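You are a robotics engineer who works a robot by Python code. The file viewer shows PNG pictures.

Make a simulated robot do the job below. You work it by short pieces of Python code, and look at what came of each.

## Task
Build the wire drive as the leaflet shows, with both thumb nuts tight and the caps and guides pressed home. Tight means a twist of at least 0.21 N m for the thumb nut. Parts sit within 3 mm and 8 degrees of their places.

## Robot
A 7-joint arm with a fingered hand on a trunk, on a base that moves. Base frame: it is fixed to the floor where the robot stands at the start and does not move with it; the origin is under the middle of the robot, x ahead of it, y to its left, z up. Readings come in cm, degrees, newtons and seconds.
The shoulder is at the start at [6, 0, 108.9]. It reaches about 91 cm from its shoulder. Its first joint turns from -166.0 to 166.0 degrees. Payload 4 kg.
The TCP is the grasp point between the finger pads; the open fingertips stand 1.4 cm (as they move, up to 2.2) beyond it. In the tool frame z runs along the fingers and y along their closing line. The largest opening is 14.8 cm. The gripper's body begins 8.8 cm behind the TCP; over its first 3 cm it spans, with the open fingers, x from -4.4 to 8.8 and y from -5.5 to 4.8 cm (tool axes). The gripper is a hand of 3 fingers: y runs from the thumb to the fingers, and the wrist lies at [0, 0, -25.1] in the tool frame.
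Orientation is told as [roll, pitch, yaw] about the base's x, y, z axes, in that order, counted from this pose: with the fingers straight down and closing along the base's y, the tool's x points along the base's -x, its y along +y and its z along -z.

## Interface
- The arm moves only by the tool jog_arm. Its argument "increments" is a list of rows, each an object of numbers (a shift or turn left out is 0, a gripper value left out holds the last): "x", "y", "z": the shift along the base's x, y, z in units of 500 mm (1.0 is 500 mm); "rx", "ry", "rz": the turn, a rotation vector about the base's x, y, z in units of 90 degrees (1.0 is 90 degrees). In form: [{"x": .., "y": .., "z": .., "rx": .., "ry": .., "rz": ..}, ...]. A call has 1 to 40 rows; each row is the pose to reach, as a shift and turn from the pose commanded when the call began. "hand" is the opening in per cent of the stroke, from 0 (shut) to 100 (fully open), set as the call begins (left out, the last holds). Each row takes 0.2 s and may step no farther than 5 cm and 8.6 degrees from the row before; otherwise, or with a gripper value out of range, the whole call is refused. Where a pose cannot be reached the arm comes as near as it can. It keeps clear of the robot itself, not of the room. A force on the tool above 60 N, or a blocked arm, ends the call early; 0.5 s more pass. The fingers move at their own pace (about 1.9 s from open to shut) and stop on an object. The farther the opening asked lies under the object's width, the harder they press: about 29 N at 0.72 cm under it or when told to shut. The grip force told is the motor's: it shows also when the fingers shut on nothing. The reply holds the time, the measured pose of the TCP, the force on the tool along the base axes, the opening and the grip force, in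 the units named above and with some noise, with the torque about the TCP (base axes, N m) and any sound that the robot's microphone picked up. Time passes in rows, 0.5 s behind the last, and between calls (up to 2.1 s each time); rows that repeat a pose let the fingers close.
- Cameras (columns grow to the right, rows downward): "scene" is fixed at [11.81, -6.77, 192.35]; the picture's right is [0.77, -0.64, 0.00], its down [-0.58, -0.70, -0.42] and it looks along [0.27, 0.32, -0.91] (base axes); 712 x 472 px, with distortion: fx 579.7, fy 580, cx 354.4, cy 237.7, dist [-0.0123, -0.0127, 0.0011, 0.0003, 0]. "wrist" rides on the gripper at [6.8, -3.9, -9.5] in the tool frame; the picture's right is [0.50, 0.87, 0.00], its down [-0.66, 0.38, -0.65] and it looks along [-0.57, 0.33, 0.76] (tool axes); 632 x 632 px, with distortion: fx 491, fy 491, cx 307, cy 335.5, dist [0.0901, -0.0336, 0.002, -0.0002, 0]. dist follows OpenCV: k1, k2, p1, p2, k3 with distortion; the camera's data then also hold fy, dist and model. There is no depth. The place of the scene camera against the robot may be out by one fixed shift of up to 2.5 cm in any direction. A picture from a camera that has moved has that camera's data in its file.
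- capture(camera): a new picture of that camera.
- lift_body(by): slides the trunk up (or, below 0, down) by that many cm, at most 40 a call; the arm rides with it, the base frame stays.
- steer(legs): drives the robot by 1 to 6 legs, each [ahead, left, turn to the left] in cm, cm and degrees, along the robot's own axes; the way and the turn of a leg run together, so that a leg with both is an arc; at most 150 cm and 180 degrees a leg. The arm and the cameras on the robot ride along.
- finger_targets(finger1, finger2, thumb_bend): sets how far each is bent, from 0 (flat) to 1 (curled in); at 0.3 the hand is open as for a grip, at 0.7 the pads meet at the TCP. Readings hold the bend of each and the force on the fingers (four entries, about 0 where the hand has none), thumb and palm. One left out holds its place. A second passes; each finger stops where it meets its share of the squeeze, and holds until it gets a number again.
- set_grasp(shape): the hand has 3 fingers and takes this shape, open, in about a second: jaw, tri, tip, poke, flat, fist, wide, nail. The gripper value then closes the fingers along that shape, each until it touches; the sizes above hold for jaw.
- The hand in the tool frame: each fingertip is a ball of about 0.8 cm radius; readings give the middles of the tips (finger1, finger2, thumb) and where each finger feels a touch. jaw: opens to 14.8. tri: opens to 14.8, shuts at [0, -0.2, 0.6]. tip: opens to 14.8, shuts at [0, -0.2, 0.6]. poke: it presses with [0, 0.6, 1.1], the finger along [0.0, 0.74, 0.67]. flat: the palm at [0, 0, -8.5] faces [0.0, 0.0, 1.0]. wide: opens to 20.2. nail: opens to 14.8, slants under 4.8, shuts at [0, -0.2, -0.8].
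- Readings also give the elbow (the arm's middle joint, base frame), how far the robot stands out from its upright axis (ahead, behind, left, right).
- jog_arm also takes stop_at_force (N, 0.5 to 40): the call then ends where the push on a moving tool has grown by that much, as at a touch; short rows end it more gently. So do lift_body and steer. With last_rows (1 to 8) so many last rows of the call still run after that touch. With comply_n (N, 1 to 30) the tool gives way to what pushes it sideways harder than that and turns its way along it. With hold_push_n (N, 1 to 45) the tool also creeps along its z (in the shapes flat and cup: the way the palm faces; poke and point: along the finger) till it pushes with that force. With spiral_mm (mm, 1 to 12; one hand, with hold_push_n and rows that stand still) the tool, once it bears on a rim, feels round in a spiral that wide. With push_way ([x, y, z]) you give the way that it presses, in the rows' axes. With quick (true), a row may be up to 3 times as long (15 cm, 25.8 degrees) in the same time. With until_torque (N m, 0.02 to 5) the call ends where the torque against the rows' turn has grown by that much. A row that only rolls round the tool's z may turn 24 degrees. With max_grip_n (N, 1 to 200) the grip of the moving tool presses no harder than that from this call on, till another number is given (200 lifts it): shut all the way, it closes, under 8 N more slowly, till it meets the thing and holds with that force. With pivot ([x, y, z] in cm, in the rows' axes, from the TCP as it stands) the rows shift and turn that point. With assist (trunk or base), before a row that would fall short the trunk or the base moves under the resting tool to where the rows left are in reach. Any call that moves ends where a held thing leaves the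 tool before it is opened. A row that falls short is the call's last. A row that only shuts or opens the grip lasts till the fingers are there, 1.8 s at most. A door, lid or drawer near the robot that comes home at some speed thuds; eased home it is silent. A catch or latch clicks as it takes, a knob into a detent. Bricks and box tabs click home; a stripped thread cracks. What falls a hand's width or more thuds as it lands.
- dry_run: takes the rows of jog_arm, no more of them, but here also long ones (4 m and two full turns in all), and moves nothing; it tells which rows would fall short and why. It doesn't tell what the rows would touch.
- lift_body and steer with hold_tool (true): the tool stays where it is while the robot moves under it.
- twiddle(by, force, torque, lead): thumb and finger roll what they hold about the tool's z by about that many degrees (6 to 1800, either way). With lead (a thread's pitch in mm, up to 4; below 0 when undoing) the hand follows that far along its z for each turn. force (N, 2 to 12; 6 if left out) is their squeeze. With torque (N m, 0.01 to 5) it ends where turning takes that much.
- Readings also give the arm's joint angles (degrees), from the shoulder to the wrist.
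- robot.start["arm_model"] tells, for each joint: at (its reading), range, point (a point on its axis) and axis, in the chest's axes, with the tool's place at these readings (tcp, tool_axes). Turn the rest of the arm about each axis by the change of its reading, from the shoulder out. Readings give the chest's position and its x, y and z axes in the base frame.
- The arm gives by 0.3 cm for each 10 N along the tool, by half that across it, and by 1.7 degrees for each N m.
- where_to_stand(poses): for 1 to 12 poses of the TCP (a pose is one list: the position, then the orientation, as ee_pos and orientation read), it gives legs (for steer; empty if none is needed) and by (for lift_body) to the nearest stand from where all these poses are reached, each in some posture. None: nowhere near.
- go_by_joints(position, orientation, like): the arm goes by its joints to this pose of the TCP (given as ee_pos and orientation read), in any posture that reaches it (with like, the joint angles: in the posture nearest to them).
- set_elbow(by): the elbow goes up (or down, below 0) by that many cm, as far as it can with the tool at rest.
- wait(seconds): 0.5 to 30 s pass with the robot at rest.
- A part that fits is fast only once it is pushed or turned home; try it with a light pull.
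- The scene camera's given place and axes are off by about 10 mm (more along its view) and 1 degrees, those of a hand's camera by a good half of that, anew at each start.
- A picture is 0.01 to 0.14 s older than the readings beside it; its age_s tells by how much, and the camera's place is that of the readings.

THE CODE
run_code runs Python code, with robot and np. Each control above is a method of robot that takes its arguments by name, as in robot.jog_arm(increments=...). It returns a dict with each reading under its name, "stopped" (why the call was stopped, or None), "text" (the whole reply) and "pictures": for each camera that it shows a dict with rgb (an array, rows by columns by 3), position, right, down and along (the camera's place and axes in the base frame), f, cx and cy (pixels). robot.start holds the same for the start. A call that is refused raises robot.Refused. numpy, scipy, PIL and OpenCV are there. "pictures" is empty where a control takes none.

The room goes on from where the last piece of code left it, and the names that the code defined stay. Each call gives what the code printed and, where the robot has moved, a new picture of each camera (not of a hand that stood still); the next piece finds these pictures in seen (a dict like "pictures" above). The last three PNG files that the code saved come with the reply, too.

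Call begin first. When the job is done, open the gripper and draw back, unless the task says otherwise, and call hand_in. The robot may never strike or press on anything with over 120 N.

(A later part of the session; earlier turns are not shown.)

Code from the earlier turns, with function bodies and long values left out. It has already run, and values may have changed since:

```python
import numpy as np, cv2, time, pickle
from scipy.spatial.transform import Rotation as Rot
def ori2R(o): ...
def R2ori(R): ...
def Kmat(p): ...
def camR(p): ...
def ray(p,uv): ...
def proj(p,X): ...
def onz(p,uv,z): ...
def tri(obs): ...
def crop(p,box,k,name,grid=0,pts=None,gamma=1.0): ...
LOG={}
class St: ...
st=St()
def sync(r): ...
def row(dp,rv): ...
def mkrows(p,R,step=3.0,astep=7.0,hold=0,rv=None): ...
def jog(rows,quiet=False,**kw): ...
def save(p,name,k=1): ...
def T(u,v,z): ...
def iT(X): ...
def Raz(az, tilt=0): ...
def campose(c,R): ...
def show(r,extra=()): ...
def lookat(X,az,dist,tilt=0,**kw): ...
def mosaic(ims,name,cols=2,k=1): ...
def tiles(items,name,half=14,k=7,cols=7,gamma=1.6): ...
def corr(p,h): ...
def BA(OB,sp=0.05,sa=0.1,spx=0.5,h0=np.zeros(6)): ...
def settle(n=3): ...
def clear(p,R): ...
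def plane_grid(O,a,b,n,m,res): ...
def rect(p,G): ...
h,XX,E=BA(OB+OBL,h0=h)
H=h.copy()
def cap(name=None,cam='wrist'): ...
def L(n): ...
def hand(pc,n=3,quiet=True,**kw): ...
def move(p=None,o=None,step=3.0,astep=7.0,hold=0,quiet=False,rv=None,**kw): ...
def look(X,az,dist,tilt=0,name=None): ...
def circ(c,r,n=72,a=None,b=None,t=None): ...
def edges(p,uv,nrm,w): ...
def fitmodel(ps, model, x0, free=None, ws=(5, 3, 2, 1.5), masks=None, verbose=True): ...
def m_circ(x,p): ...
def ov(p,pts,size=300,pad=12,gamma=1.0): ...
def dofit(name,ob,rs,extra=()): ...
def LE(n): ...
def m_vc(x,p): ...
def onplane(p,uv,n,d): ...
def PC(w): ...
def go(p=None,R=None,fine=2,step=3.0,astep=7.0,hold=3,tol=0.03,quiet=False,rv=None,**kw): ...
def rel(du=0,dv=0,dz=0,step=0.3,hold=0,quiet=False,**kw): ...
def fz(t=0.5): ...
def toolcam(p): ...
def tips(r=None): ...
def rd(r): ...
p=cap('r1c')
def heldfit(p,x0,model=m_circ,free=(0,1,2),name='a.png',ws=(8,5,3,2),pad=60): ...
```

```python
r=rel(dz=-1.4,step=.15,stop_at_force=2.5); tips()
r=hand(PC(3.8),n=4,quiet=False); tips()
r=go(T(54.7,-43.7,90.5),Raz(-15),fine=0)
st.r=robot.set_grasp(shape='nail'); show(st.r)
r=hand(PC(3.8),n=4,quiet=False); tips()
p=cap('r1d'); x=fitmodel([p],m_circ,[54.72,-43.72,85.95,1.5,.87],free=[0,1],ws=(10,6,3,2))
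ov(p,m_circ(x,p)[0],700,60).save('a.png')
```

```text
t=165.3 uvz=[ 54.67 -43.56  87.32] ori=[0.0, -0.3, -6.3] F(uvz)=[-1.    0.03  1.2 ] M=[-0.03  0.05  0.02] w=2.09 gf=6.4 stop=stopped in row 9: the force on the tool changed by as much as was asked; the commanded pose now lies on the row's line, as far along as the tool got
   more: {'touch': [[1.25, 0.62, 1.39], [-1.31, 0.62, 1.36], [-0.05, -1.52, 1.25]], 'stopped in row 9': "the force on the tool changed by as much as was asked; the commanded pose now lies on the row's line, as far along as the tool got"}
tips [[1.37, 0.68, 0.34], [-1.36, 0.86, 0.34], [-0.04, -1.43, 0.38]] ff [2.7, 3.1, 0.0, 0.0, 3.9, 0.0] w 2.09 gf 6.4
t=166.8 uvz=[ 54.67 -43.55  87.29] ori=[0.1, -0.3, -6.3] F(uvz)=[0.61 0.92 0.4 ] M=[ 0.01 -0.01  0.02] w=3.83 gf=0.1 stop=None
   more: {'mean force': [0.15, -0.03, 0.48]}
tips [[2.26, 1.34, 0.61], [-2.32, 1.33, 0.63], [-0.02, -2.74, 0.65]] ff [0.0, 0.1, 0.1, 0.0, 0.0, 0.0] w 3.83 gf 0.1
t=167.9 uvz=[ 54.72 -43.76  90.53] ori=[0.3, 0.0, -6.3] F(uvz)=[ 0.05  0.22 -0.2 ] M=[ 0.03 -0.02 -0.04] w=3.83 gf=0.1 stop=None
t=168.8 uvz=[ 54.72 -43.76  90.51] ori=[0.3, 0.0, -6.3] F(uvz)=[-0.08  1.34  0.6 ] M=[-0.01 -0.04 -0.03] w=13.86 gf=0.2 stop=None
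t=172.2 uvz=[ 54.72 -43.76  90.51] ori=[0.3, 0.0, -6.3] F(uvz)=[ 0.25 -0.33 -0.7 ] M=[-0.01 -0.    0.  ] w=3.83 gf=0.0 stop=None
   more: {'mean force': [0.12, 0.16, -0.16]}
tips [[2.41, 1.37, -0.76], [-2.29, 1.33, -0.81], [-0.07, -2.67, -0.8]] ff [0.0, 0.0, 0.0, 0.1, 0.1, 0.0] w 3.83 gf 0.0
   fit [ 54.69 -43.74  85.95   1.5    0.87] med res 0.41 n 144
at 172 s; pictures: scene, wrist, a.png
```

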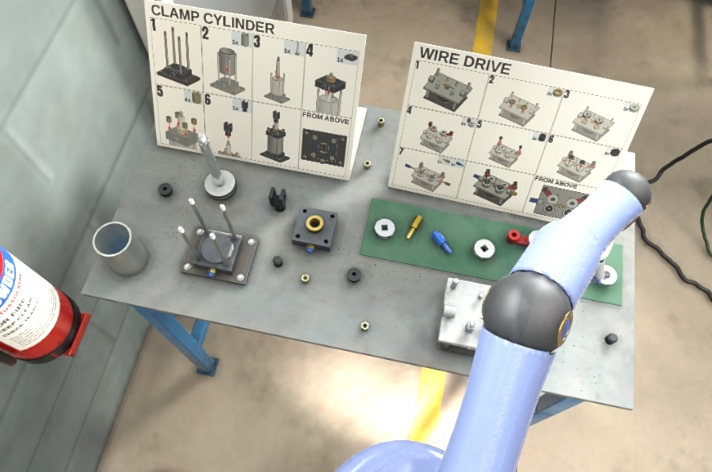

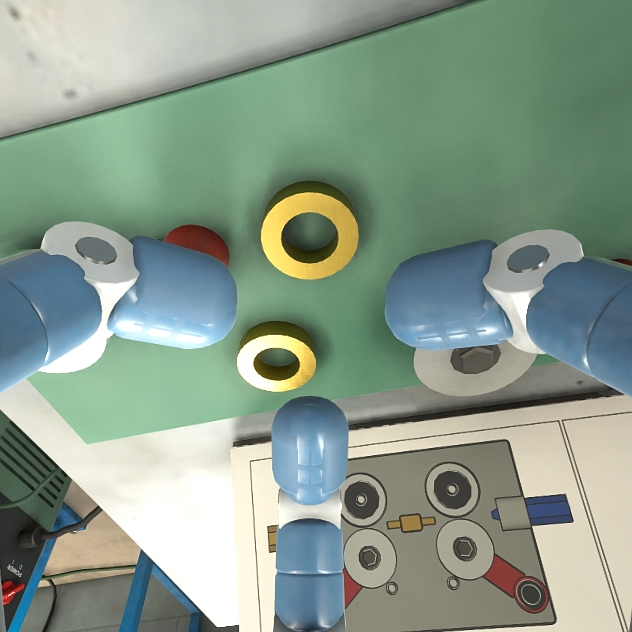

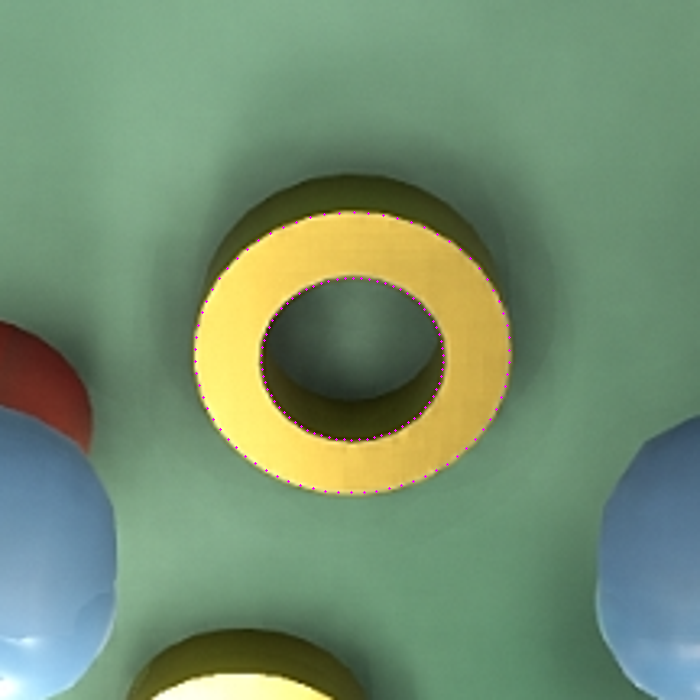

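```python
go(T(54.72,-43.72,88.5),Raz(-4),fine=0,hand=PC(3.6))
r=move(T(54.72,-43.72,85.8),None,step=.3,hold=2,stop_at_force=2.5); tips()
p=cap('r1e'); save(p,'a.png',1.5)
if not r['stopped']:
    r=rel(dz=-1.0,step=.08,stop_at_force=3); tips()
```

```text
t=173.1 uvz=[ 54.81 -43.79  88.49] ori=[-0.3, 0.3, 4.6] F(uvz)=[-0.55  0.44  0.2 ] M=[-0.01  0.01 -0.03] w=3.53 gf=0.0 stop=None
t=175.4 uvz=[ 54.62 -43.62  85.84] ori=[-0.2, 0.2, 4.5] F(uvz)=[-0.13  0.48 -0.3 ] M=[-0.03  0.04 -0.02] w=3.54 gf=0.0 stop=None
   more: {'mean force': [-0.06, 0.15, -0.27]}
tips [[2.22, 1.29, -0.82], [-2.2, 1.26, -0.75], [-0.01, -2.64, -0.84]] ff [0.0, 0.1, 0.0, 0.0, 0.0, 0.0] w 3.54 gf 0.0
t=178.1 uvz=[ 54.62 -43.67  85.23] ori=[-0.2, 0.2, 4.5] F(uvz)=[ 0.36 -0.03  1.1 ] M=[-0.02 -0.05  0.  ] w=3.59 gf=0.0 stop=stopped in row 11: the force on the tool changed by as much as was asked; the commanded pose now lies on the row's line, as far along as the tool got
   more: {'touch': [None, [-1.83, 1.12, 0.01], None], 'stopped in row 11': "the force on the tool changed by as much as was asked; the commanded pose now lies on the row's line, as far along as the tool got"}
tips [[2.22, 1.29, -0.82], [-2.2, 1.26, -0.75], [-0.01, -2.64, -0.84]] ff [0.0, 1.6, 0.0, 0.1, 0.1, 0.1] w 3.59 gf 0.0
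at 178 s; pictures: scene, wrist, a.png
```

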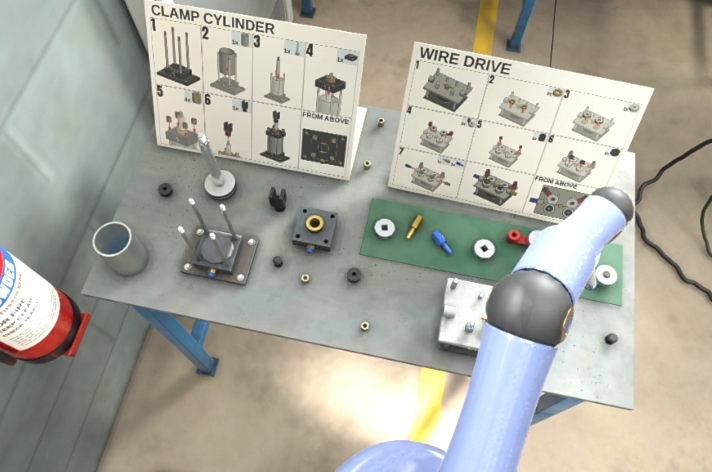

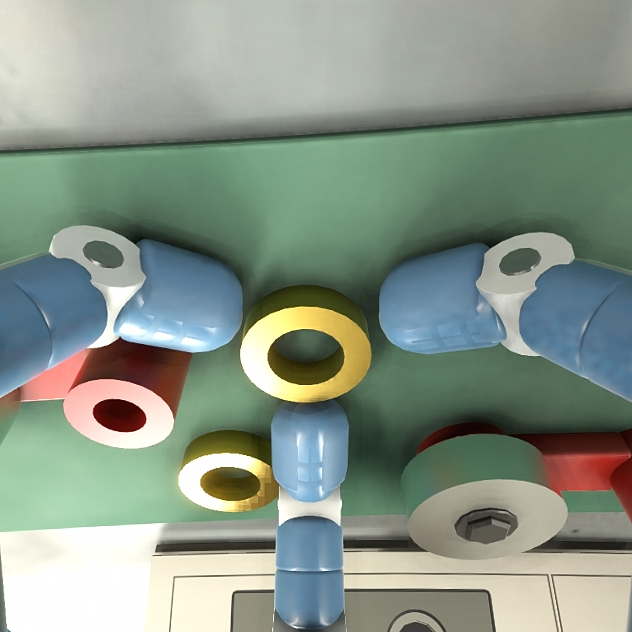

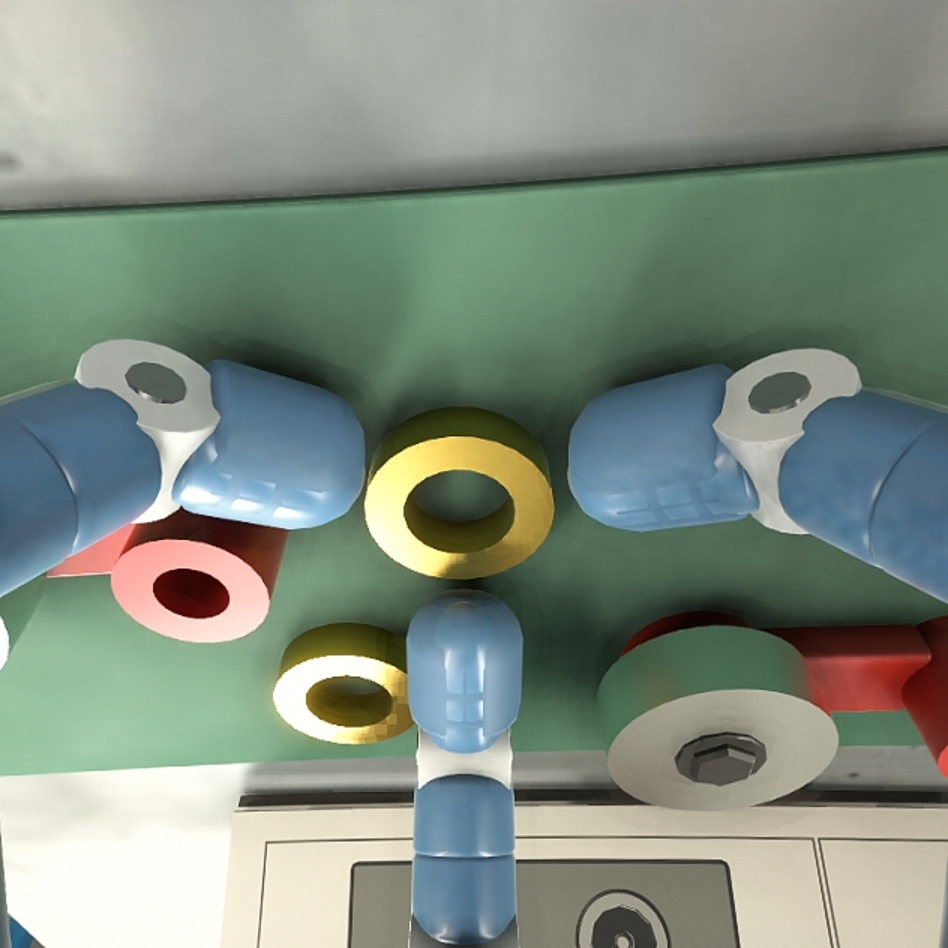

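```python
r=hand(0,n=8,max_grip_n=5,hold_push_n=3,quiet=False); tips()
r=rel(dz=1.6,step=.4,hold=2); tips()
p=cap('r1f')
heldfit(p,[0,0,.75,1.5,.87])
```

```text
t=181.0 uvz=[ 54.63 -43.64  85.27] ori=[-0.2, 0.2, 4.5] F(uvz)=[-0.45  0.87  2.8 ] M=[-0.02  0.01 -0.02] w=2.8 gf=5.0 stop=None
   more: {'mean force': [-0.13, -0.37, 3.15], 'touch': [[1.33, 0.69, -0.73], [-1.4, 0.77, -0.74], [-0.09, -1.62, -0.72]]}
tips [[1.85, 0.97, -0.98], [-1.8, 1.02, -0.91], [-0.02, -2.09, -0.85]] ff [4.2, 4.4, 0.0, 0.0, 4.1, 0.0] w 2.8 gf 5.0
t=182.3 uvz=[ 54.62 -43.59  86.65] ori=[-0.2, 0.2, 4.5] F(uvz)=[ 0.31 -0.25  0.4 ] M=[-0.02  0.02  0.03] w=2.79 gf=4.6 stop=None
   more: {'mean force': [-0.46, 0.24, -0.01], 'touch': [[1.33, 0.58, -0.81], [-1.17, 0.77, -0.88], [-0.06, -1.46, -0.87]]}
tips [[1.85, 0.97, -0.98], [-1.8, 1.02, -0.91], [-0.04, -2.23, -0.9]] ff [3.2, 3.2, 0.1, 0.0, 3.0, 0.0] w 2.79 gf 4.6
   fit [ 54.45 -43.74  87.65   1.5    0.87] med res 0.27 n 128
  offset from TCP (uvz) [-0.16 -0.15  1.  ]
at 182 s; pictures: scene, wrist, a.png
```

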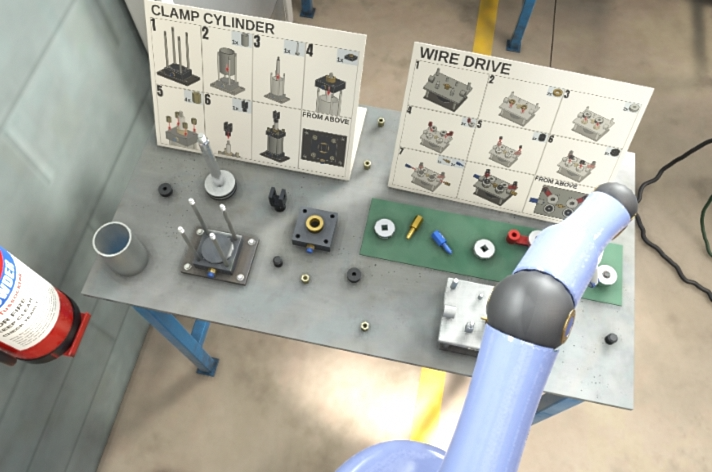

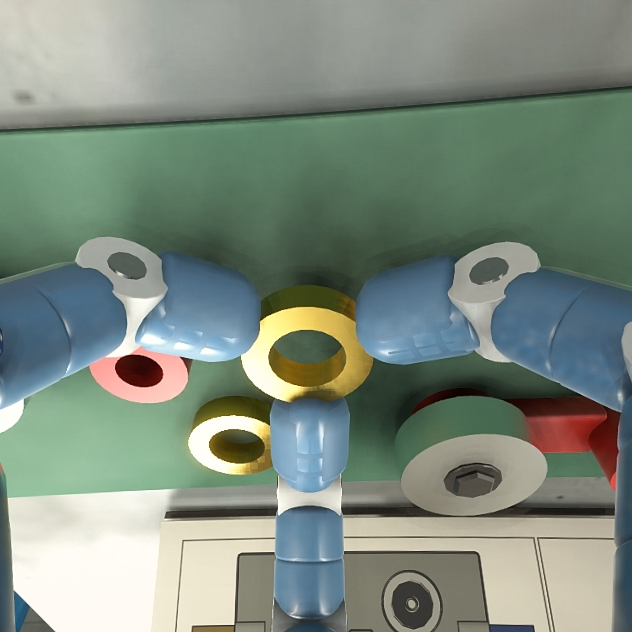

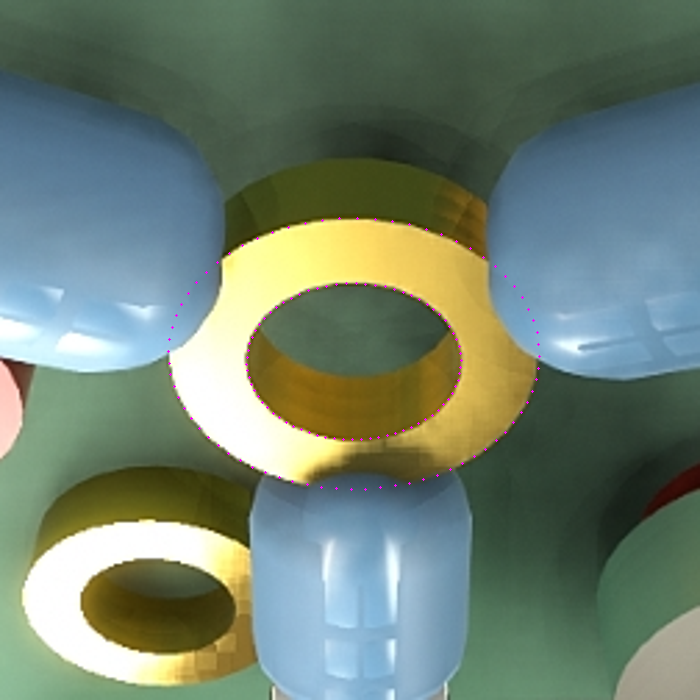

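```python
tL=np.array([37.49,-27.44]);tR=np.array([37.46,-34.43]);pL=np.array([44.75,-23.79]);pR=np.array([44.69,-38.16])
rel(dz=12,step=1.0,quiet=True)
go(T(*tR,98.5),Raz(-15),fine=0,step=2)
r=move(T(*tR,95.6),None,step=.6,hold=3,stop_at_force=3); tips()
p=cap('r1g'); off=heldfit(p,[0,0,.87,1.5,.87],free=(0,1),name=None)
x=fitmodel([p],m_circ,[*tR,94.82,.3],free=[0,1],ws=(4,3,2))
e=iT(p['ee']); pts=np.vstack([m_circ(x,p)[0],m_circ([*(e+off),1.5,.87],p)[0]]); ov(p,pts,900,60).save('a.png')
```

```text
t=187.5 uvz=[ 37.46 -34.26  98.47] ori=[0.1, -0.4, -6.0] F(uvz)=[ 1.3  -0.14 -0.6 ] M=[ 0.02 -0.01  0.  ] w=2.67 gf=5.0 stop=None
   more: {'touch': [[1.28, 0.66, -0.82], [-1.29, 0.93, -0.76], [-0.13, -1.51, -0.84]]}
t=189.4 uvz=[ 37.46 -34.46  95.45] ori=[0.0, -0.2, -6.5] F(uvz)=[0.98 0.11 0.  ] M=[ 0.01 -0.01  0.04] w=2.66 gf=4.5 stop=None
   more: {'mean force': [0.08, -0.12, -0.34], 'touch': [[1.18, 0.64, -0.89], [-1.38, 0.83, -0.91], [-0.05, -1.55, -0.93]]}
tips [[1.66, 1.13, -0.92], [-1.8, 1.03, -0.77], [0.0, -2.07, -0.94]] ff [3.5, 3.8, 0.0, 0.0, 3.4, 0.1] w 2.66 gf 4.5
   fit [ 37.58 -34.59  96.32   1.5    0.87] med res 0.32 n 121
  offset from TCP (uvz) [ 0.11 -0.13  0.87]
   fit [ 37.59 -34.41  94.82   0.3 ] med res 0.88 n 28
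at 189 s; pictures: scene, wrist, a.png
```

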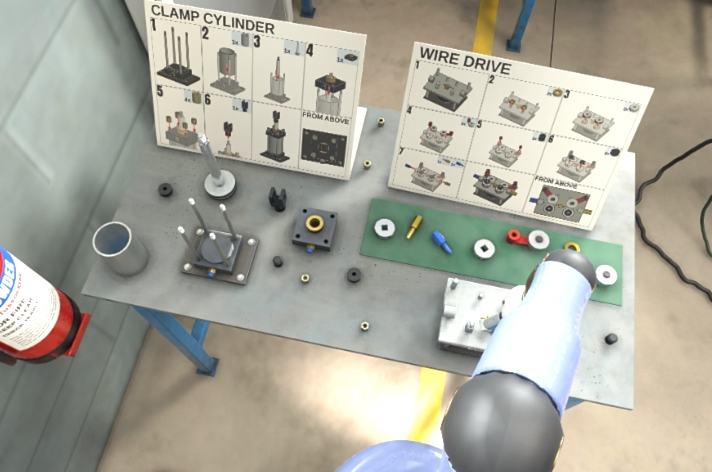

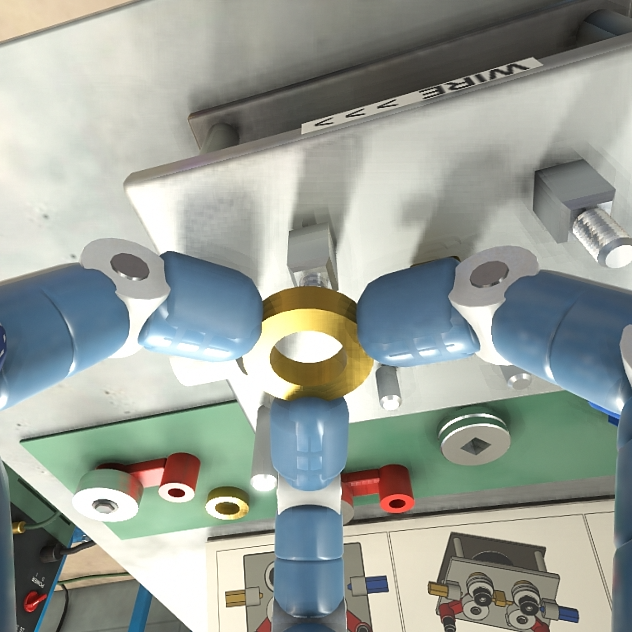

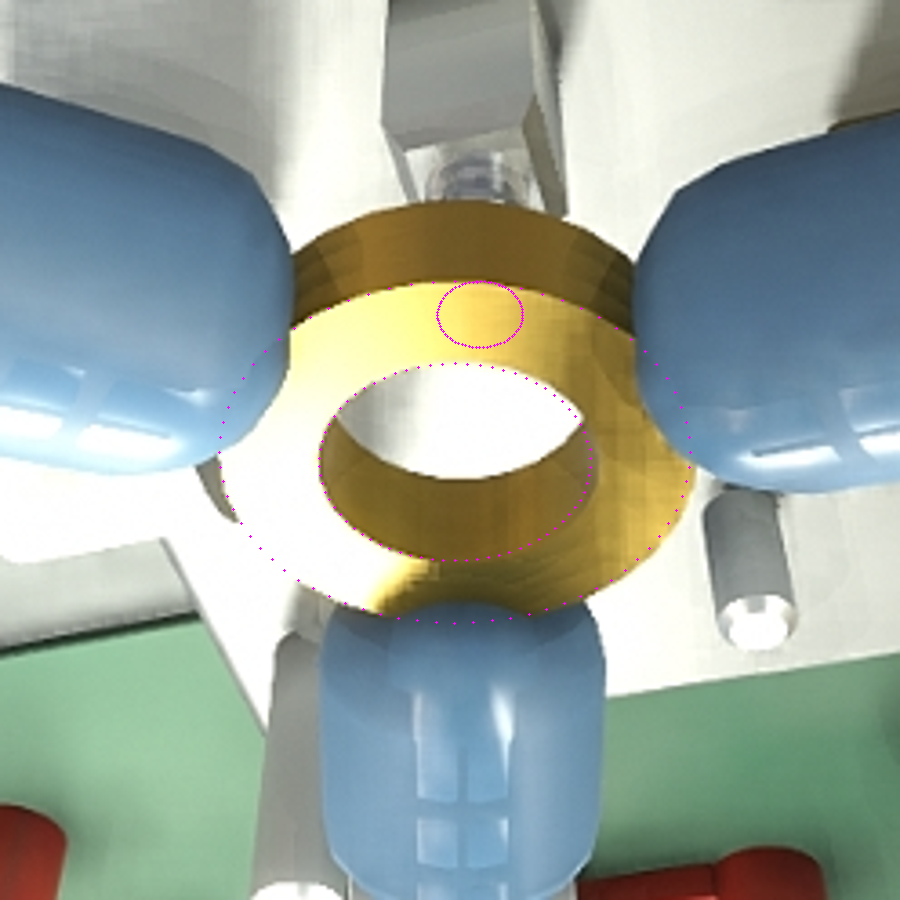

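```python
r=move(T(37.46,-34.31,93.6),None,step=.25,hold=3,stop_at_force=2.5); tips()
p=cap('r1h'); off=heldfit(p,[0,-.1,.95,1.5,.87],free=(0,1,2),name=None)
x=fitmodel([p],m_circ,[*tR,94.82,.3],free=[0,1],ws=(4,3,2))
e=iT(p['ee']); pts=np.vstack([m_circ(x,p)[0],m_circ([*(e+off),1.5,.87],p)[0]]); ov(p,pts,900,60).save('a.png')
```

```text
t=192.0 uvz=[ 37.45 -34.36  93.5 ] ori=[0.0, -0.2, -6.5] F(uvz)=[0.53 0.34 0.  ] M=[-0.07  0.03 -0.02] w=2.68 gf=4.5 stop=None
   more: {'mean force': [0.08, -0.09, -0.31], 'touch': [[1.34, 0.61, -0.88], [-1.12, 0.85, -0.86], [-0.09, -1.5, -0.83]]}
tips [[1.74, 1.02, -0.92], [-1.7, 1.09, -0.86], [0.0, -2.07, -0.94]] ff [3.9, 3.4, 0.0, 0.1, 3.6, 0.1] w 2.68 gf 4.5
   fit [ 37.29 -34.49  94.4    1.5    0.87] med res 0.29 n 118
  offset from TCP (uvz) [-0.16 -0.13  0.9 ]
   fit [ 37.44 -34.47  94.82   0.3 ] med res 0.05 n 72
at 192 s; pictures: scene, wrist, a.png
```

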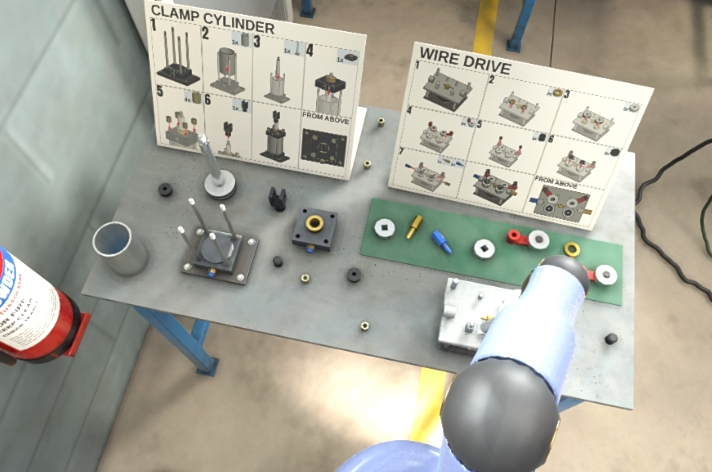

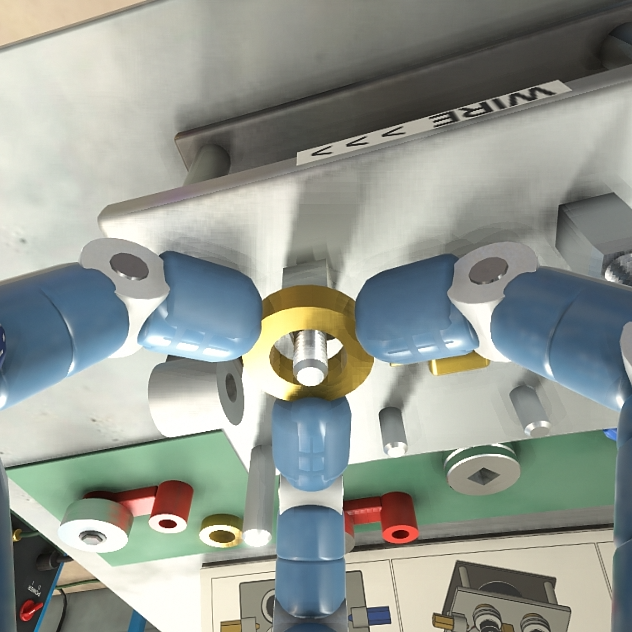

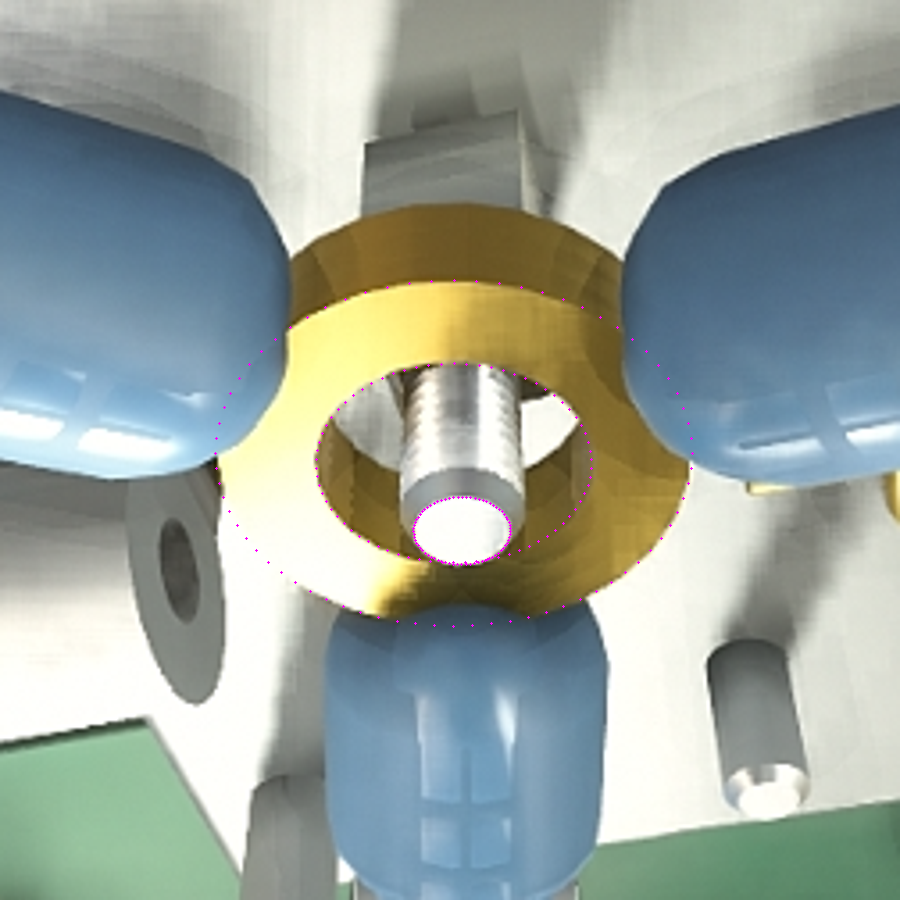

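```python
ks=[k for k in LOG if LOG[k].get('ee') is not None]
TC=np.array([toolcam(LOG[k])['position'] for k in ks]); RC=Rot.from_matrix([camR(toolcam(LOG[k])) for k in ks]).mean().as_matrix()
CT=np.median(TC,0); print(CT.round(3),RC.round(4))
def eefrom(p):
    R=camR(p)@RC.T; return np.array(p['position'])-R@CT,R
for k in ks: print(k,iT(eefrom(LOG[k])[0]-LOG[k]['ee']),iT(eefrom(LOG[k])[0]-LOG[k]['cmd'][0]))
```

```text
[ 6.74 -3.92 -9.47] [[ 0.5  -0.66 -0.57]
 [ 0.87  0.38  0.33]
 [ 0.   -0.65  0.76]]
leaf1 [-0.06  0.07 -0.04] [-0.15 -0.11  0.01]
leaf2 [-0.19  0.09 -0.07] [-0.19  0.05 -0.02]
leaf3 [-0.01 -0.09 -0.14] [-0.07 -0.11  0.14]
leaf4 [ 0.04 -0.09 -0.03] [-0.1  -0.15 -0.01]
d_0 [-0.11  0.04 -0.1 ] [-0.29 -0.09 -0.01]
d_60 [-0.02  0.02  0.05] [-0.17  0.01  0.02]
d_top0 [-0.04  0.08 -0.02] [-0.12  0.06  0.04]
d_-60 [ 0.05 -0.01 -0.07] [ 0.   -0.12  0.03]
d_-120 [ 0.05 -0.19 -0.06] [-0.08 -0.23  0.1 ]
d_-180 [-0.05 -0.12  0.03] [-0.16 -0.19  0.15]
d_-240 [-0.18 -0.05  0.08] [-0.06 -0.11  0.11]
c_s [ 0.1   0.   -0.06] [-0.04 -0.08  0.03]
c_0 [-0.1   0.04 -0.03] [-0.21 -0.05  0.1 ]
c_1 [-0.02 -0.02 -0.11] [-0.09 -0.14 -0.04]
c_2 [ 0.15 -0.13 -0.17] [-0.06 -0.18 -0.11]
c_3 [-0.12  0.16  0.18] [-0.21 -0.1   0.2 ]
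c_4 [ 0.08 -0.03 -0.04] [-0.07  0.    0.07]
c_5 [ 0.12 -0.15 -0.07] [-0.11 -0.21 -0.09]
c_9 [ 0.04 -0.1   0.01] [-0.06 -0.23  0.07]
c_8 [-0.04  0.14 -0.12] [-0.07  0.11 -0.01]
c_10 [0.02 0.09 0.22] [-0.11 -0.03  0.13]
h_jaw_27 [-0.   -0.03  0.06] [-0.14 -0.14  0.1 ]
h_jaw_12 [-0.   -0.03  0.06] [-0.14 -0.14  0.1 ]
h_jaw_0 [-0.   -0.03  0.06] [-0.14 -0.14  0.1 ]
h_tip_27 [-0.   -0.03  0.06] [-0.14 -0.14  0.1 ]
h_tip_12 [-0.   -0.03  0.06] [-0.14 -0.14  0.1 ]
h_tip_0 [-0.   -0.03  0.06] [-0.14 -0.14  0.1 ]
h_nail_27 [-0.   -0.03  0.06] [-0.14 -0.14  0.1 ]
h_nail_12 [-0.   -0.03  0.06] [-0.14 -0.14  0.1 ]
h_nail_0 [-0.   -0.03  0.06] [-0.14 -0.14  0.1 ]
m1 [ 0.04 -0.01 -0.06] [ 0.02 -0.16 -0.02]
m2 [-0.    0.13 -0.03] [-0.11 -0.12  0.09]
m3 [-0.04  0.12 -0.04] [-0.13 -0.08 -0.02]
m4 [-0.   -0.03  0.1 ] [-0.07 -0.18  0.11]
m5 [-0.09  0.04  0.16] [-0.08 -0.1   0.11]
m6 [-0.28 -0.07 -0.05] [-0.18 -0.12  0.06]
r1a [ 0.01  0.06 -0.02] [ 0.01  0.06 -0.02]
r1b [0.16 0.02 0.21] [-0.02  0.09  0.17]
r1c [ 0.   -0.   -0.01] [ 0.03  0.03 -0.04]
r1d [-0.01  0.02  0.01] [-0.    0.01 -0.01]
r1e [-0.14 -0.02 -0.05] [-0.24  0.08 -0.01]
r1f [-0.09 -0.06  0.1 ] [-0.1  -0.01 -0.12]
r1g [-0.01  0.01  0.21] [-0.01 -0.03  0.06]
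r1h [-0.06 -0.07  0.02] [-0.08 -0.11 -0.08]
at 192 s; pictures: none, as the robot has not moved
```

```python
vs=[v for v in E]
D1=[];D2=[];D3=[]
for v in vs:
    q=corr(corr(LOG[v],H),E[v]); Rtrue=camR(q); 
    # nominal-equivalent true camera
    Rn=Rtrue@Rot.from_rotvec(H[3:],degrees=True).as_matrix().T; pn=q['position']-Rn@H[:3]
    Rt=Rn@RC.T; pt=pn-Rt@CT
    a1=Rot.from_matrix(Rt@LOG[v]['cmd'][1].T).as_rotvec(degrees=True); a2=Rot.from_matrix(Rt@ori2R(LOG[v]['ori']).T).as_rotvec(degrees=True)
    D1.append(np.r_[iT(pt-LOG[v]['cmd'][0]),iT(a1)]);D2.append(np.r_[iT(pt-LOG[v]['ee']),iT(a2)]);D3.append(np.r_[iT(pt-eefrom(LOG[v])[0]),E[v][3:]])
    print(v,D1[-1],D2[-1])
for D in (D1,D2,D3): print(np.mean(D,0).round(3),np.std(D,0).round(3))
```

```text
c_0 [-0.11 -0.08  0.03  0.2  -0.08 -0.04] [ 0.    0.01 -0.1  -0.02 -0.06  0.06]
c_1 [-0.12 -0.16  0.01  0.03  0.12 -0.11] [-0.05 -0.04 -0.05  0.05  0.03 -0.01]
c_10 [-0.18 -0.09  0.03 -0.15  0.22  0.01] [-0.05  0.02  0.11  0.03  0.03  0.02]
c_2 [-0.13 -0.15 -0.03 -0.01 -0.05  0.2 ] [ 0.08 -0.1  -0.1   0.09  0.01  0.14]
c_3 [-0.16 -0.11  0.08  0.21 -0.04  0.31] [-0.06  0.16  0.05 -0.02  0.26 -0.03]
c_4 [-0.11 -0.04  0.01  0.19  0.27  0.32] [ 0.05 -0.07 -0.09 -0.12 -0.02  0.  ]
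c_5 [-0.12 -0.14 -0.02  0.25  0.11  0.06] [ 0.11 -0.08 -0.   -0.13 -0.13 -0.04]
c_8 [-0.07  0.08 -0.04  0.04  0.36 -0.01] [-0.03  0.11 -0.15 -0.   -0.02 -0.12]
c_9 [-0.05 -0.25  0.08  0.13 -0.07  0.3 ] [ 0.05 -0.12  0.02 -0.09  0.05  0.02]
c_s [-0.08 -0.06  0.04  0.19  0.01 -0.03] [ 0.06  0.02 -0.05 -0.03  0.02  0.07]
d_-120 [-0.12 -0.13  0.08  0.17  0.11  0.12] [ 0.01 -0.09 -0.08  0.13 -0.03  0.02]
d_-180 [-0.16 -0.19  0.1   0.3  -0.26 -0.07] [-0.05 -0.12 -0.01  0.    0.02  0.03]
d_-240 [-0.09 -0.09  0.04  0.04  0.13 -0.14] [-0.21 -0.03  0.01 -0.06  0.13  0.06]
d_-60 [ 0.02 -0.15  0.03  0.33 -0.12 -0.08] [ 0.07 -0.04 -0.07 -0.07 -0.02  0.02]
d_0 [-0.21 -0.03  0.04  0.07 -0.07 -0.09] [-0.03  0.09 -0.05 -0.02 -0.02  0.01]
d_60 [-0.15 -0.05  0.02 -0.06  0.05  0.06] [ 0.01 -0.04  0.05 -0.03  0.19 -0.04]
d_top0 [-0.08  0.02  0.08  0.02  0.15 -0.08] [-0.01  0.05  0.02  0.09 -0.05  0.06]
leaf1 [-0.15 -0.12  0.01  0.05  0.38 -0.13] [-0.06  0.07 -0.05 -0.03  0.01  0.13]
leaf2 [-0.13 -0.01  0.07  0.1   0.28 -0.12] [-0.13  0.02  0.02  0.02 -0.08  0.14]
leaf3 [-0.13 -0.01  0.17  0.09  0.34 -0.14] [-0.07  0.   -0.11  0.02 -0.03  0.12]
leaf4 [-0.06 -0.12  0.07  0.07  0.51 -0.09] [ 0.07 -0.05  0.05  0.03  0.01 -0.01]
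[-0.11 -0.09  0.04  0.11  0.11  0.01] [0.05 0.07 0.05 0.12 0.19 0.15]
[-0.01 -0.01 -0.03 -0.01  0.01  0.03] [0.07 0.08 0.07 0.07 0.09 0.07]
[ 0.  0. -0.  0. -0. -0.] [0.05 0.05 0.06 0.07 0.05 0.05]
at 192 s; pictures: none, as the robot has not moved
```

```python
lib6=r'''
def blend(r,k=0.25):
    st.p=st.p+k*(np.array(r['ee_pos'])-st.p)
    e=Rot.from_matrix(ori2R(r['orientation'])@st.R.T).as_rotvec(); st.R=Rot.from_rotvec(e*min(1,2*k)).as_matrix()@st.R
def jog(rows,quiet=False,free=False,**kw):
    r=robot.jog_arm(increments=rows,**kw); st.r=r
    l=rows[-1]; dp=50*np.array([l.get(k,0) for k in 'xyz']); rv=90*np.array([l.get(k,0) for k in ('rx','ry','rz')])
    m=np.array(r['ee_pos'],float); Rm=ori2R(r['orientation'])
    if 'comply_n' in kw or 'spiral_mm' in kw or 'pivot' in kw: sync(r)
    else:
        if r['stopped']:
            n=np.linalg.norm(dp)
            if n>1e-6: st.p=st.p+dp/n*np.clip((m-st.p)@dp/n,-7,n)
            a=np.linalg.norm(rv)
            if a>1e-6: st.R=Rm
        else:
            st.p=st.p+dp; st.R=Rot.from_rotvec(rv,degrees=True).as_matrix()@st.R
        if 'hold_push_n' in kw:
            w=np.array(kw.get('push_way',st.R[:,2]),float); w/=np.linalg.norm(w)
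            st.p=st.p+w*((m-st.p)@w+0.03*kw['hold_push_n']*abs(w@st.R[:,2])+0.015*kw['hold_push_n']*(1-abs(w@st.R[:,2])))
        if np.linalg.norm(m-st.p)>1.2: print('!! resync',iT(m-st.p)); sync(r)
        elif free and not r['stopped']: blend(r)
    if not quiet or (r['stopped'] and quiet!=2): show(r)
    return r
def show(r,extra=()):
    e=iT(r['ee_pos']); f=iT(r.get('mean force',r['ft_force']))
    s=r['stopped']; s=s and s.split(';')[0]
    print(f"t={r['time']} uvz={e} cmd={iT(st.p)} ori={r['orientation']} F{'m' if 'mean force' in r else ''}={f} M={iT(r['wrist_torque'])} w={r['grip_width']} gf={r['grip_force']} stop={s}",*[f"{k}={r.get(k)}" for k in extra])
    known=set(robot.start.keys())|{'pictures',"joints allow a turn about the tool's z of",'mean force','touch'}
    oth={k:v for k,v in r.items() if k not in known and not k.startswith('stopped in')}
    if oth: print('   more:',oth)
def go(p=None,R=None,step=3.0,astep=7.0,hold=2,**kw):
    return move(p,R,step=step,astep=astep,hold=hold,free=True,**kw)
def tips(r=None):
    r=r or st.r; print('   tips',r['fingertips'],'ff',r['finger forces'],'touch',r.get('touch'))
def cap(name=None,cam='wrist'):
    r=robot.capture(camera=cam); p=dict(r['pictures'][cam])
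    if cam!='wrist': return p
    e,R=eefrom(p); p['ee']=e; p['ori']=R2ori(R); p['eeread']=st.r.get('ee_pos'); p['tips']=st.r.get('fingertips'); p['cmd']=(st.p.copy(),st.R.copy())
    if name: LOG[name]=p; pickle.dump(p,open('pics/'+name+'.pkl','wb'))
    return corr(p,H)
'''
open('lib6.py','w').write(lib6); exec(lib6)
r=rel(du=.1,hold=1)
r=rel(dz=-2.7,step=.12,stop_at_force=3); tips()
```

```text
t=192.5 uvz=[ 37.45 -34.36  93.5 ] cmd=[ 37.56 -34.31  93.6 ] ori=[0.0, -0.2, -6.5] F=[-1.23  0.22 -2.  ] M=[-0.01  0.02  0.01] w=2.68 gf=5.4 stop=None
t=197.8 uvz=[ 37.51 -34.34  91.02] cmd=[ 37.56 -34.31  91.02] ori=[0.0, -0.2, -6.5] F=[-0.44  0.73  1.6 ] M=[-0.04  0.02  0.02] w=2.68 gf=5.2 stop=stopped in row 23: the force on the tool changed by as much as was asked
   tips [[1.74, 1.02, -0.92], [-1.73, 1.11, -0.97], [0.0, -2.07, -0.94]] ff [4.1, 4.2, 0.1, 0.0, 4.4, 0.0] touch [[1.35, 0.58, -0.96], [-1.27, 0.79, -0.71], [-0.04, -1.55, -0.75]]
at 198 s; pictures: scene, wrist
```

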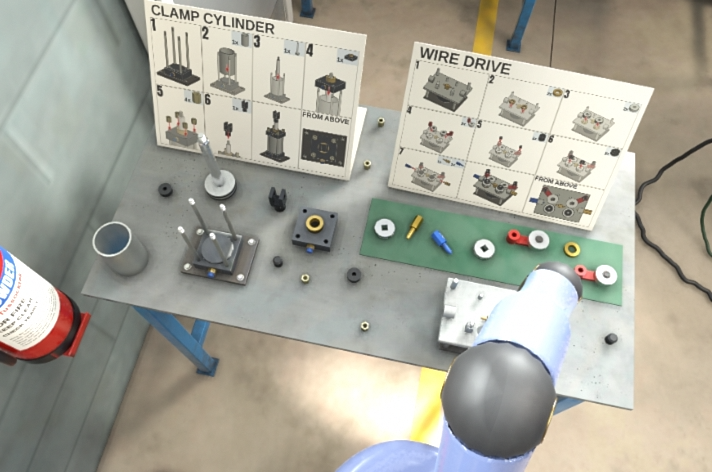

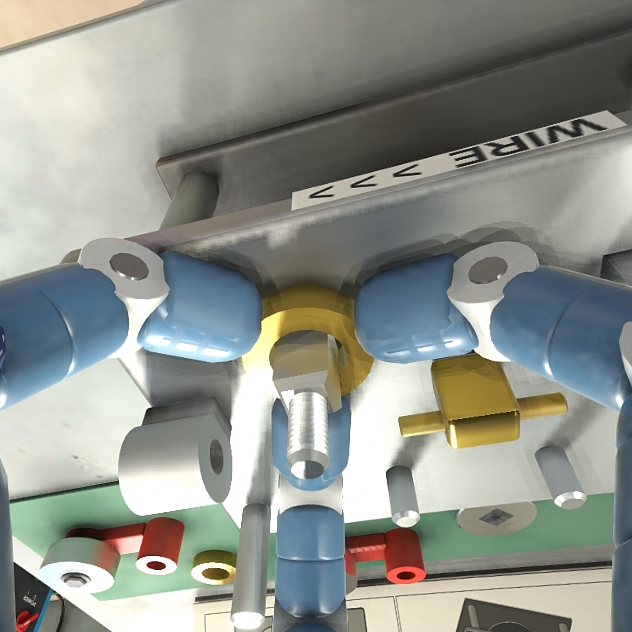

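```python
r=hand(PC(3.6),n=4,quiet=False)
rel(dz=7,step=.8,quiet=True)
p=cap('r1done'); save(p,'b.png',1.5)
go(T(59.55,-46.37,98),Raz(45),hold=0)
go(T(59.55,-46.37,89),step=1.5)
p=cap('r2a'); x=fitmodel([p],m_circ,[59.55,-46.37,86.0,1.5,.87],free=[0,1],ws=(10,6,3,2)); print(x[:3]-iT(p['ee']))
ov(p,m_circ(x,p)[0],700,60).save('a.png')
```

```text
t=199.9 uvz=[ 37.54 -34.35  91.04] cmd=[ 37.56 -34.31  91.02] ori=[0.1, -0.3, -6.5] Fm=[-0.1  -0.06  1.38] M=[-0.02 -0.03 -0.01] w=3.63 gf=0.0 stop=None
t=204.3 uvz=[ 59.38 -46.61  98.2 ] cmd=[ 59.51 -46.43  98.05] ori=[0.1, 0.5, 53.2] F=[ 0.05 -1.06  0.3 ] M=[-0.   -0.02  0.  ] w=3.56 gf=0.1 stop=None
t=206.3 uvz=[ 59.49 -46.44  89.01] cmd=[ 59.53 -46.39  89.  ] ori=[0.1, 0.4, 53.1] Fm=[ 0.02 -0.42 -0.16] M=[ 0.   -0.01  0.  ] w=3.56 gf=0.1 stop=None
   fit [ 59.6  -46.38  86.     1.5    0.87] med res 0.26 n 144
[-0.02  0.09 -2.86]
at 206 s; pictures: scene, wrist, b.png, a.png
```

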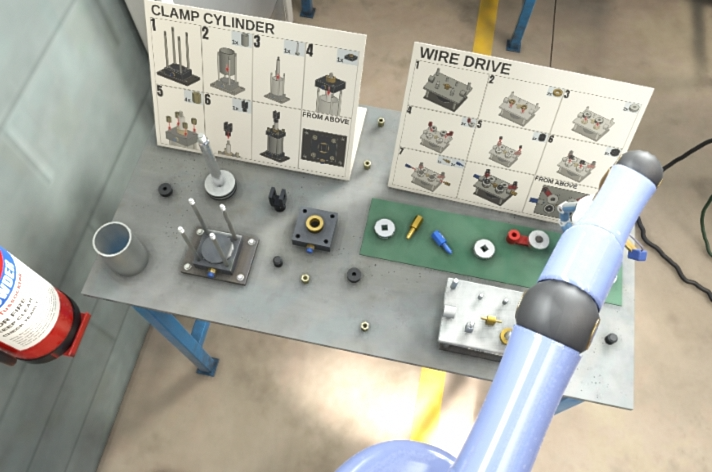

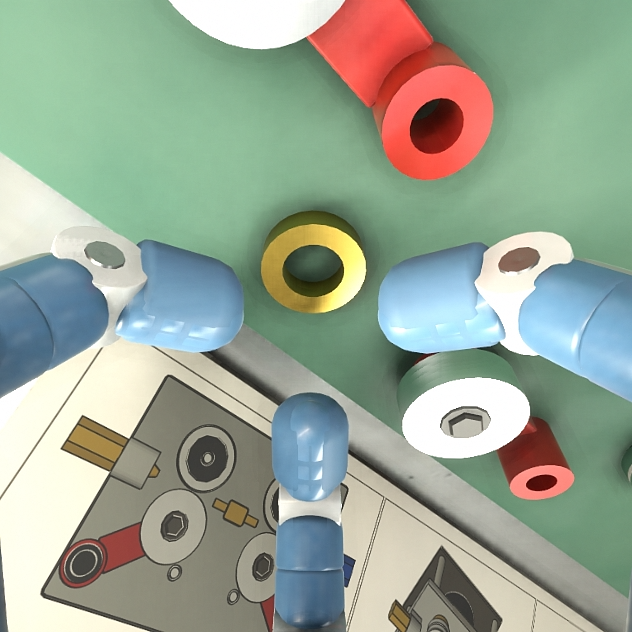

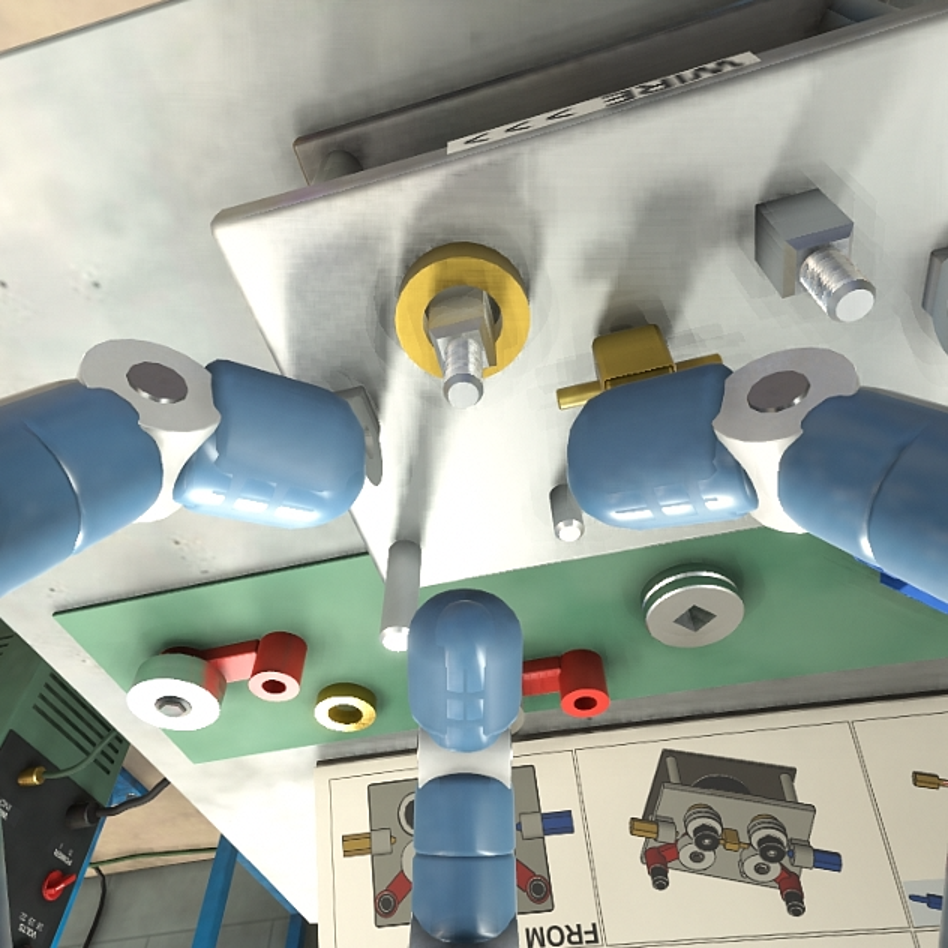

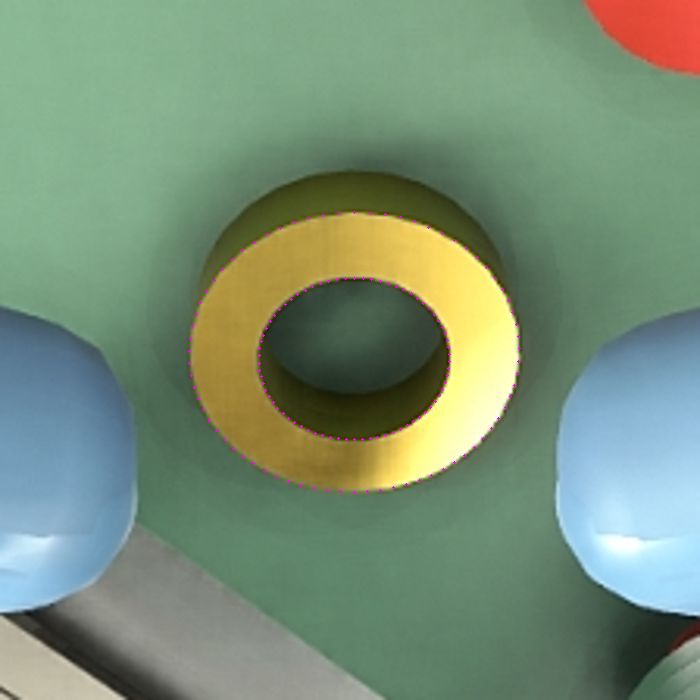

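```python
r=move(T(59.55,-46.33,85.8),Raz(45),step=.35,hold=1,stop_at_force=3)
assert not r['stopped']
r=rel(dz=-1.0,step=.08,stop_at_force=3); tips()
r=hand(0,n=8,max_grip_n=5,hold_push_n=3,quiet=False); tips()
r=rel(dz=2.4,step=.4,hold=2); tips()
p=cap('r2f')
off=heldfit(p,[0,0,.85,1.5,.87])
```

```text
t=208.7 uvz=[ 59.51 -46.49  85.78] cmd=[ 59.55 -46.33  85.8 ] ori=[0.1, -0.1, 53.6] F=[ 0.52 -0.16  0.3 ] M=[-0.03  0.04 -0.02] w=3.56 gf=0.1 stop=None
t=211.4 uvz=[ 59.61 -46.37  85.18] cmd=[ 59.55 -46.33  85.18] ori=[0.1, -0.1, 53.6] F=[ 0.31 -0.25  1.4 ] M=[ 0.01 -0.05  0.  ] w=3.63 gf=0.1 stop=stopped in row 11: the force on the tool changed by as much as was asked
   tips [[2.2, 1.28, -0.74], [-2.16, 1.34, -0.8], [0.06, -2.64, -0.82]] ff [0.3, 1.1, 0.1, 0.0, 0.0, 0.1] touch [None, [-1.92, 1.05, -0.03], None]
t=213.8 uvz=[ 59.52 -46.4   85.19] cmd=[ 59.55 -46.33  85.1 ] ori=[0.1, -0.1, 53.6] Fm=[0.2  0.38 2.4 ] M=[ 0.03 -0.02  0.01] w=2.73 gf=5.5 stop=None
   tips [[1.82, 1.02, -0.9], [-1.83, 1.03, -0.92], [0.01, -2.18, -0.98]] ff [4.7, 5.7, 0.1, 0.0, 3.3, 0.1] touch [[1.38, 0.85, -0.7], [-1.47, 0.74, -0.65], [0.12, -1.6, -0.81]]
t=215.7 uvz=[ 59.62 -46.3   87.29] cmd=[ 59.55 -46.33  87.5 ] ori=[0.1, -0.1, 53.6] Fm=[-0.19  0.28  0.14] M=[0.   0.02 0.02] w=2.69 gf=4.5 stop=None
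   tips [[1.82, 1.02, -0.9], [-1.79, 0.94, -0.97], [0.01, -2.18, -0.98]] ff [3.7, 4.1, 0.1, 0.0, 3.9, 0.0] touch [[1.27, 0.77, -0.88], [-1.32, 0.63, -0.91], [0.15, -1.47, -0.92]]
   fit [ 59.55 -46.44  88.27   1.5    0.87] med res 0.31 n 132
  offset from TCP (uvz) [-0.04 -0.15  0.91]
at 216 s; pictures: scene, wrist, a.png
```

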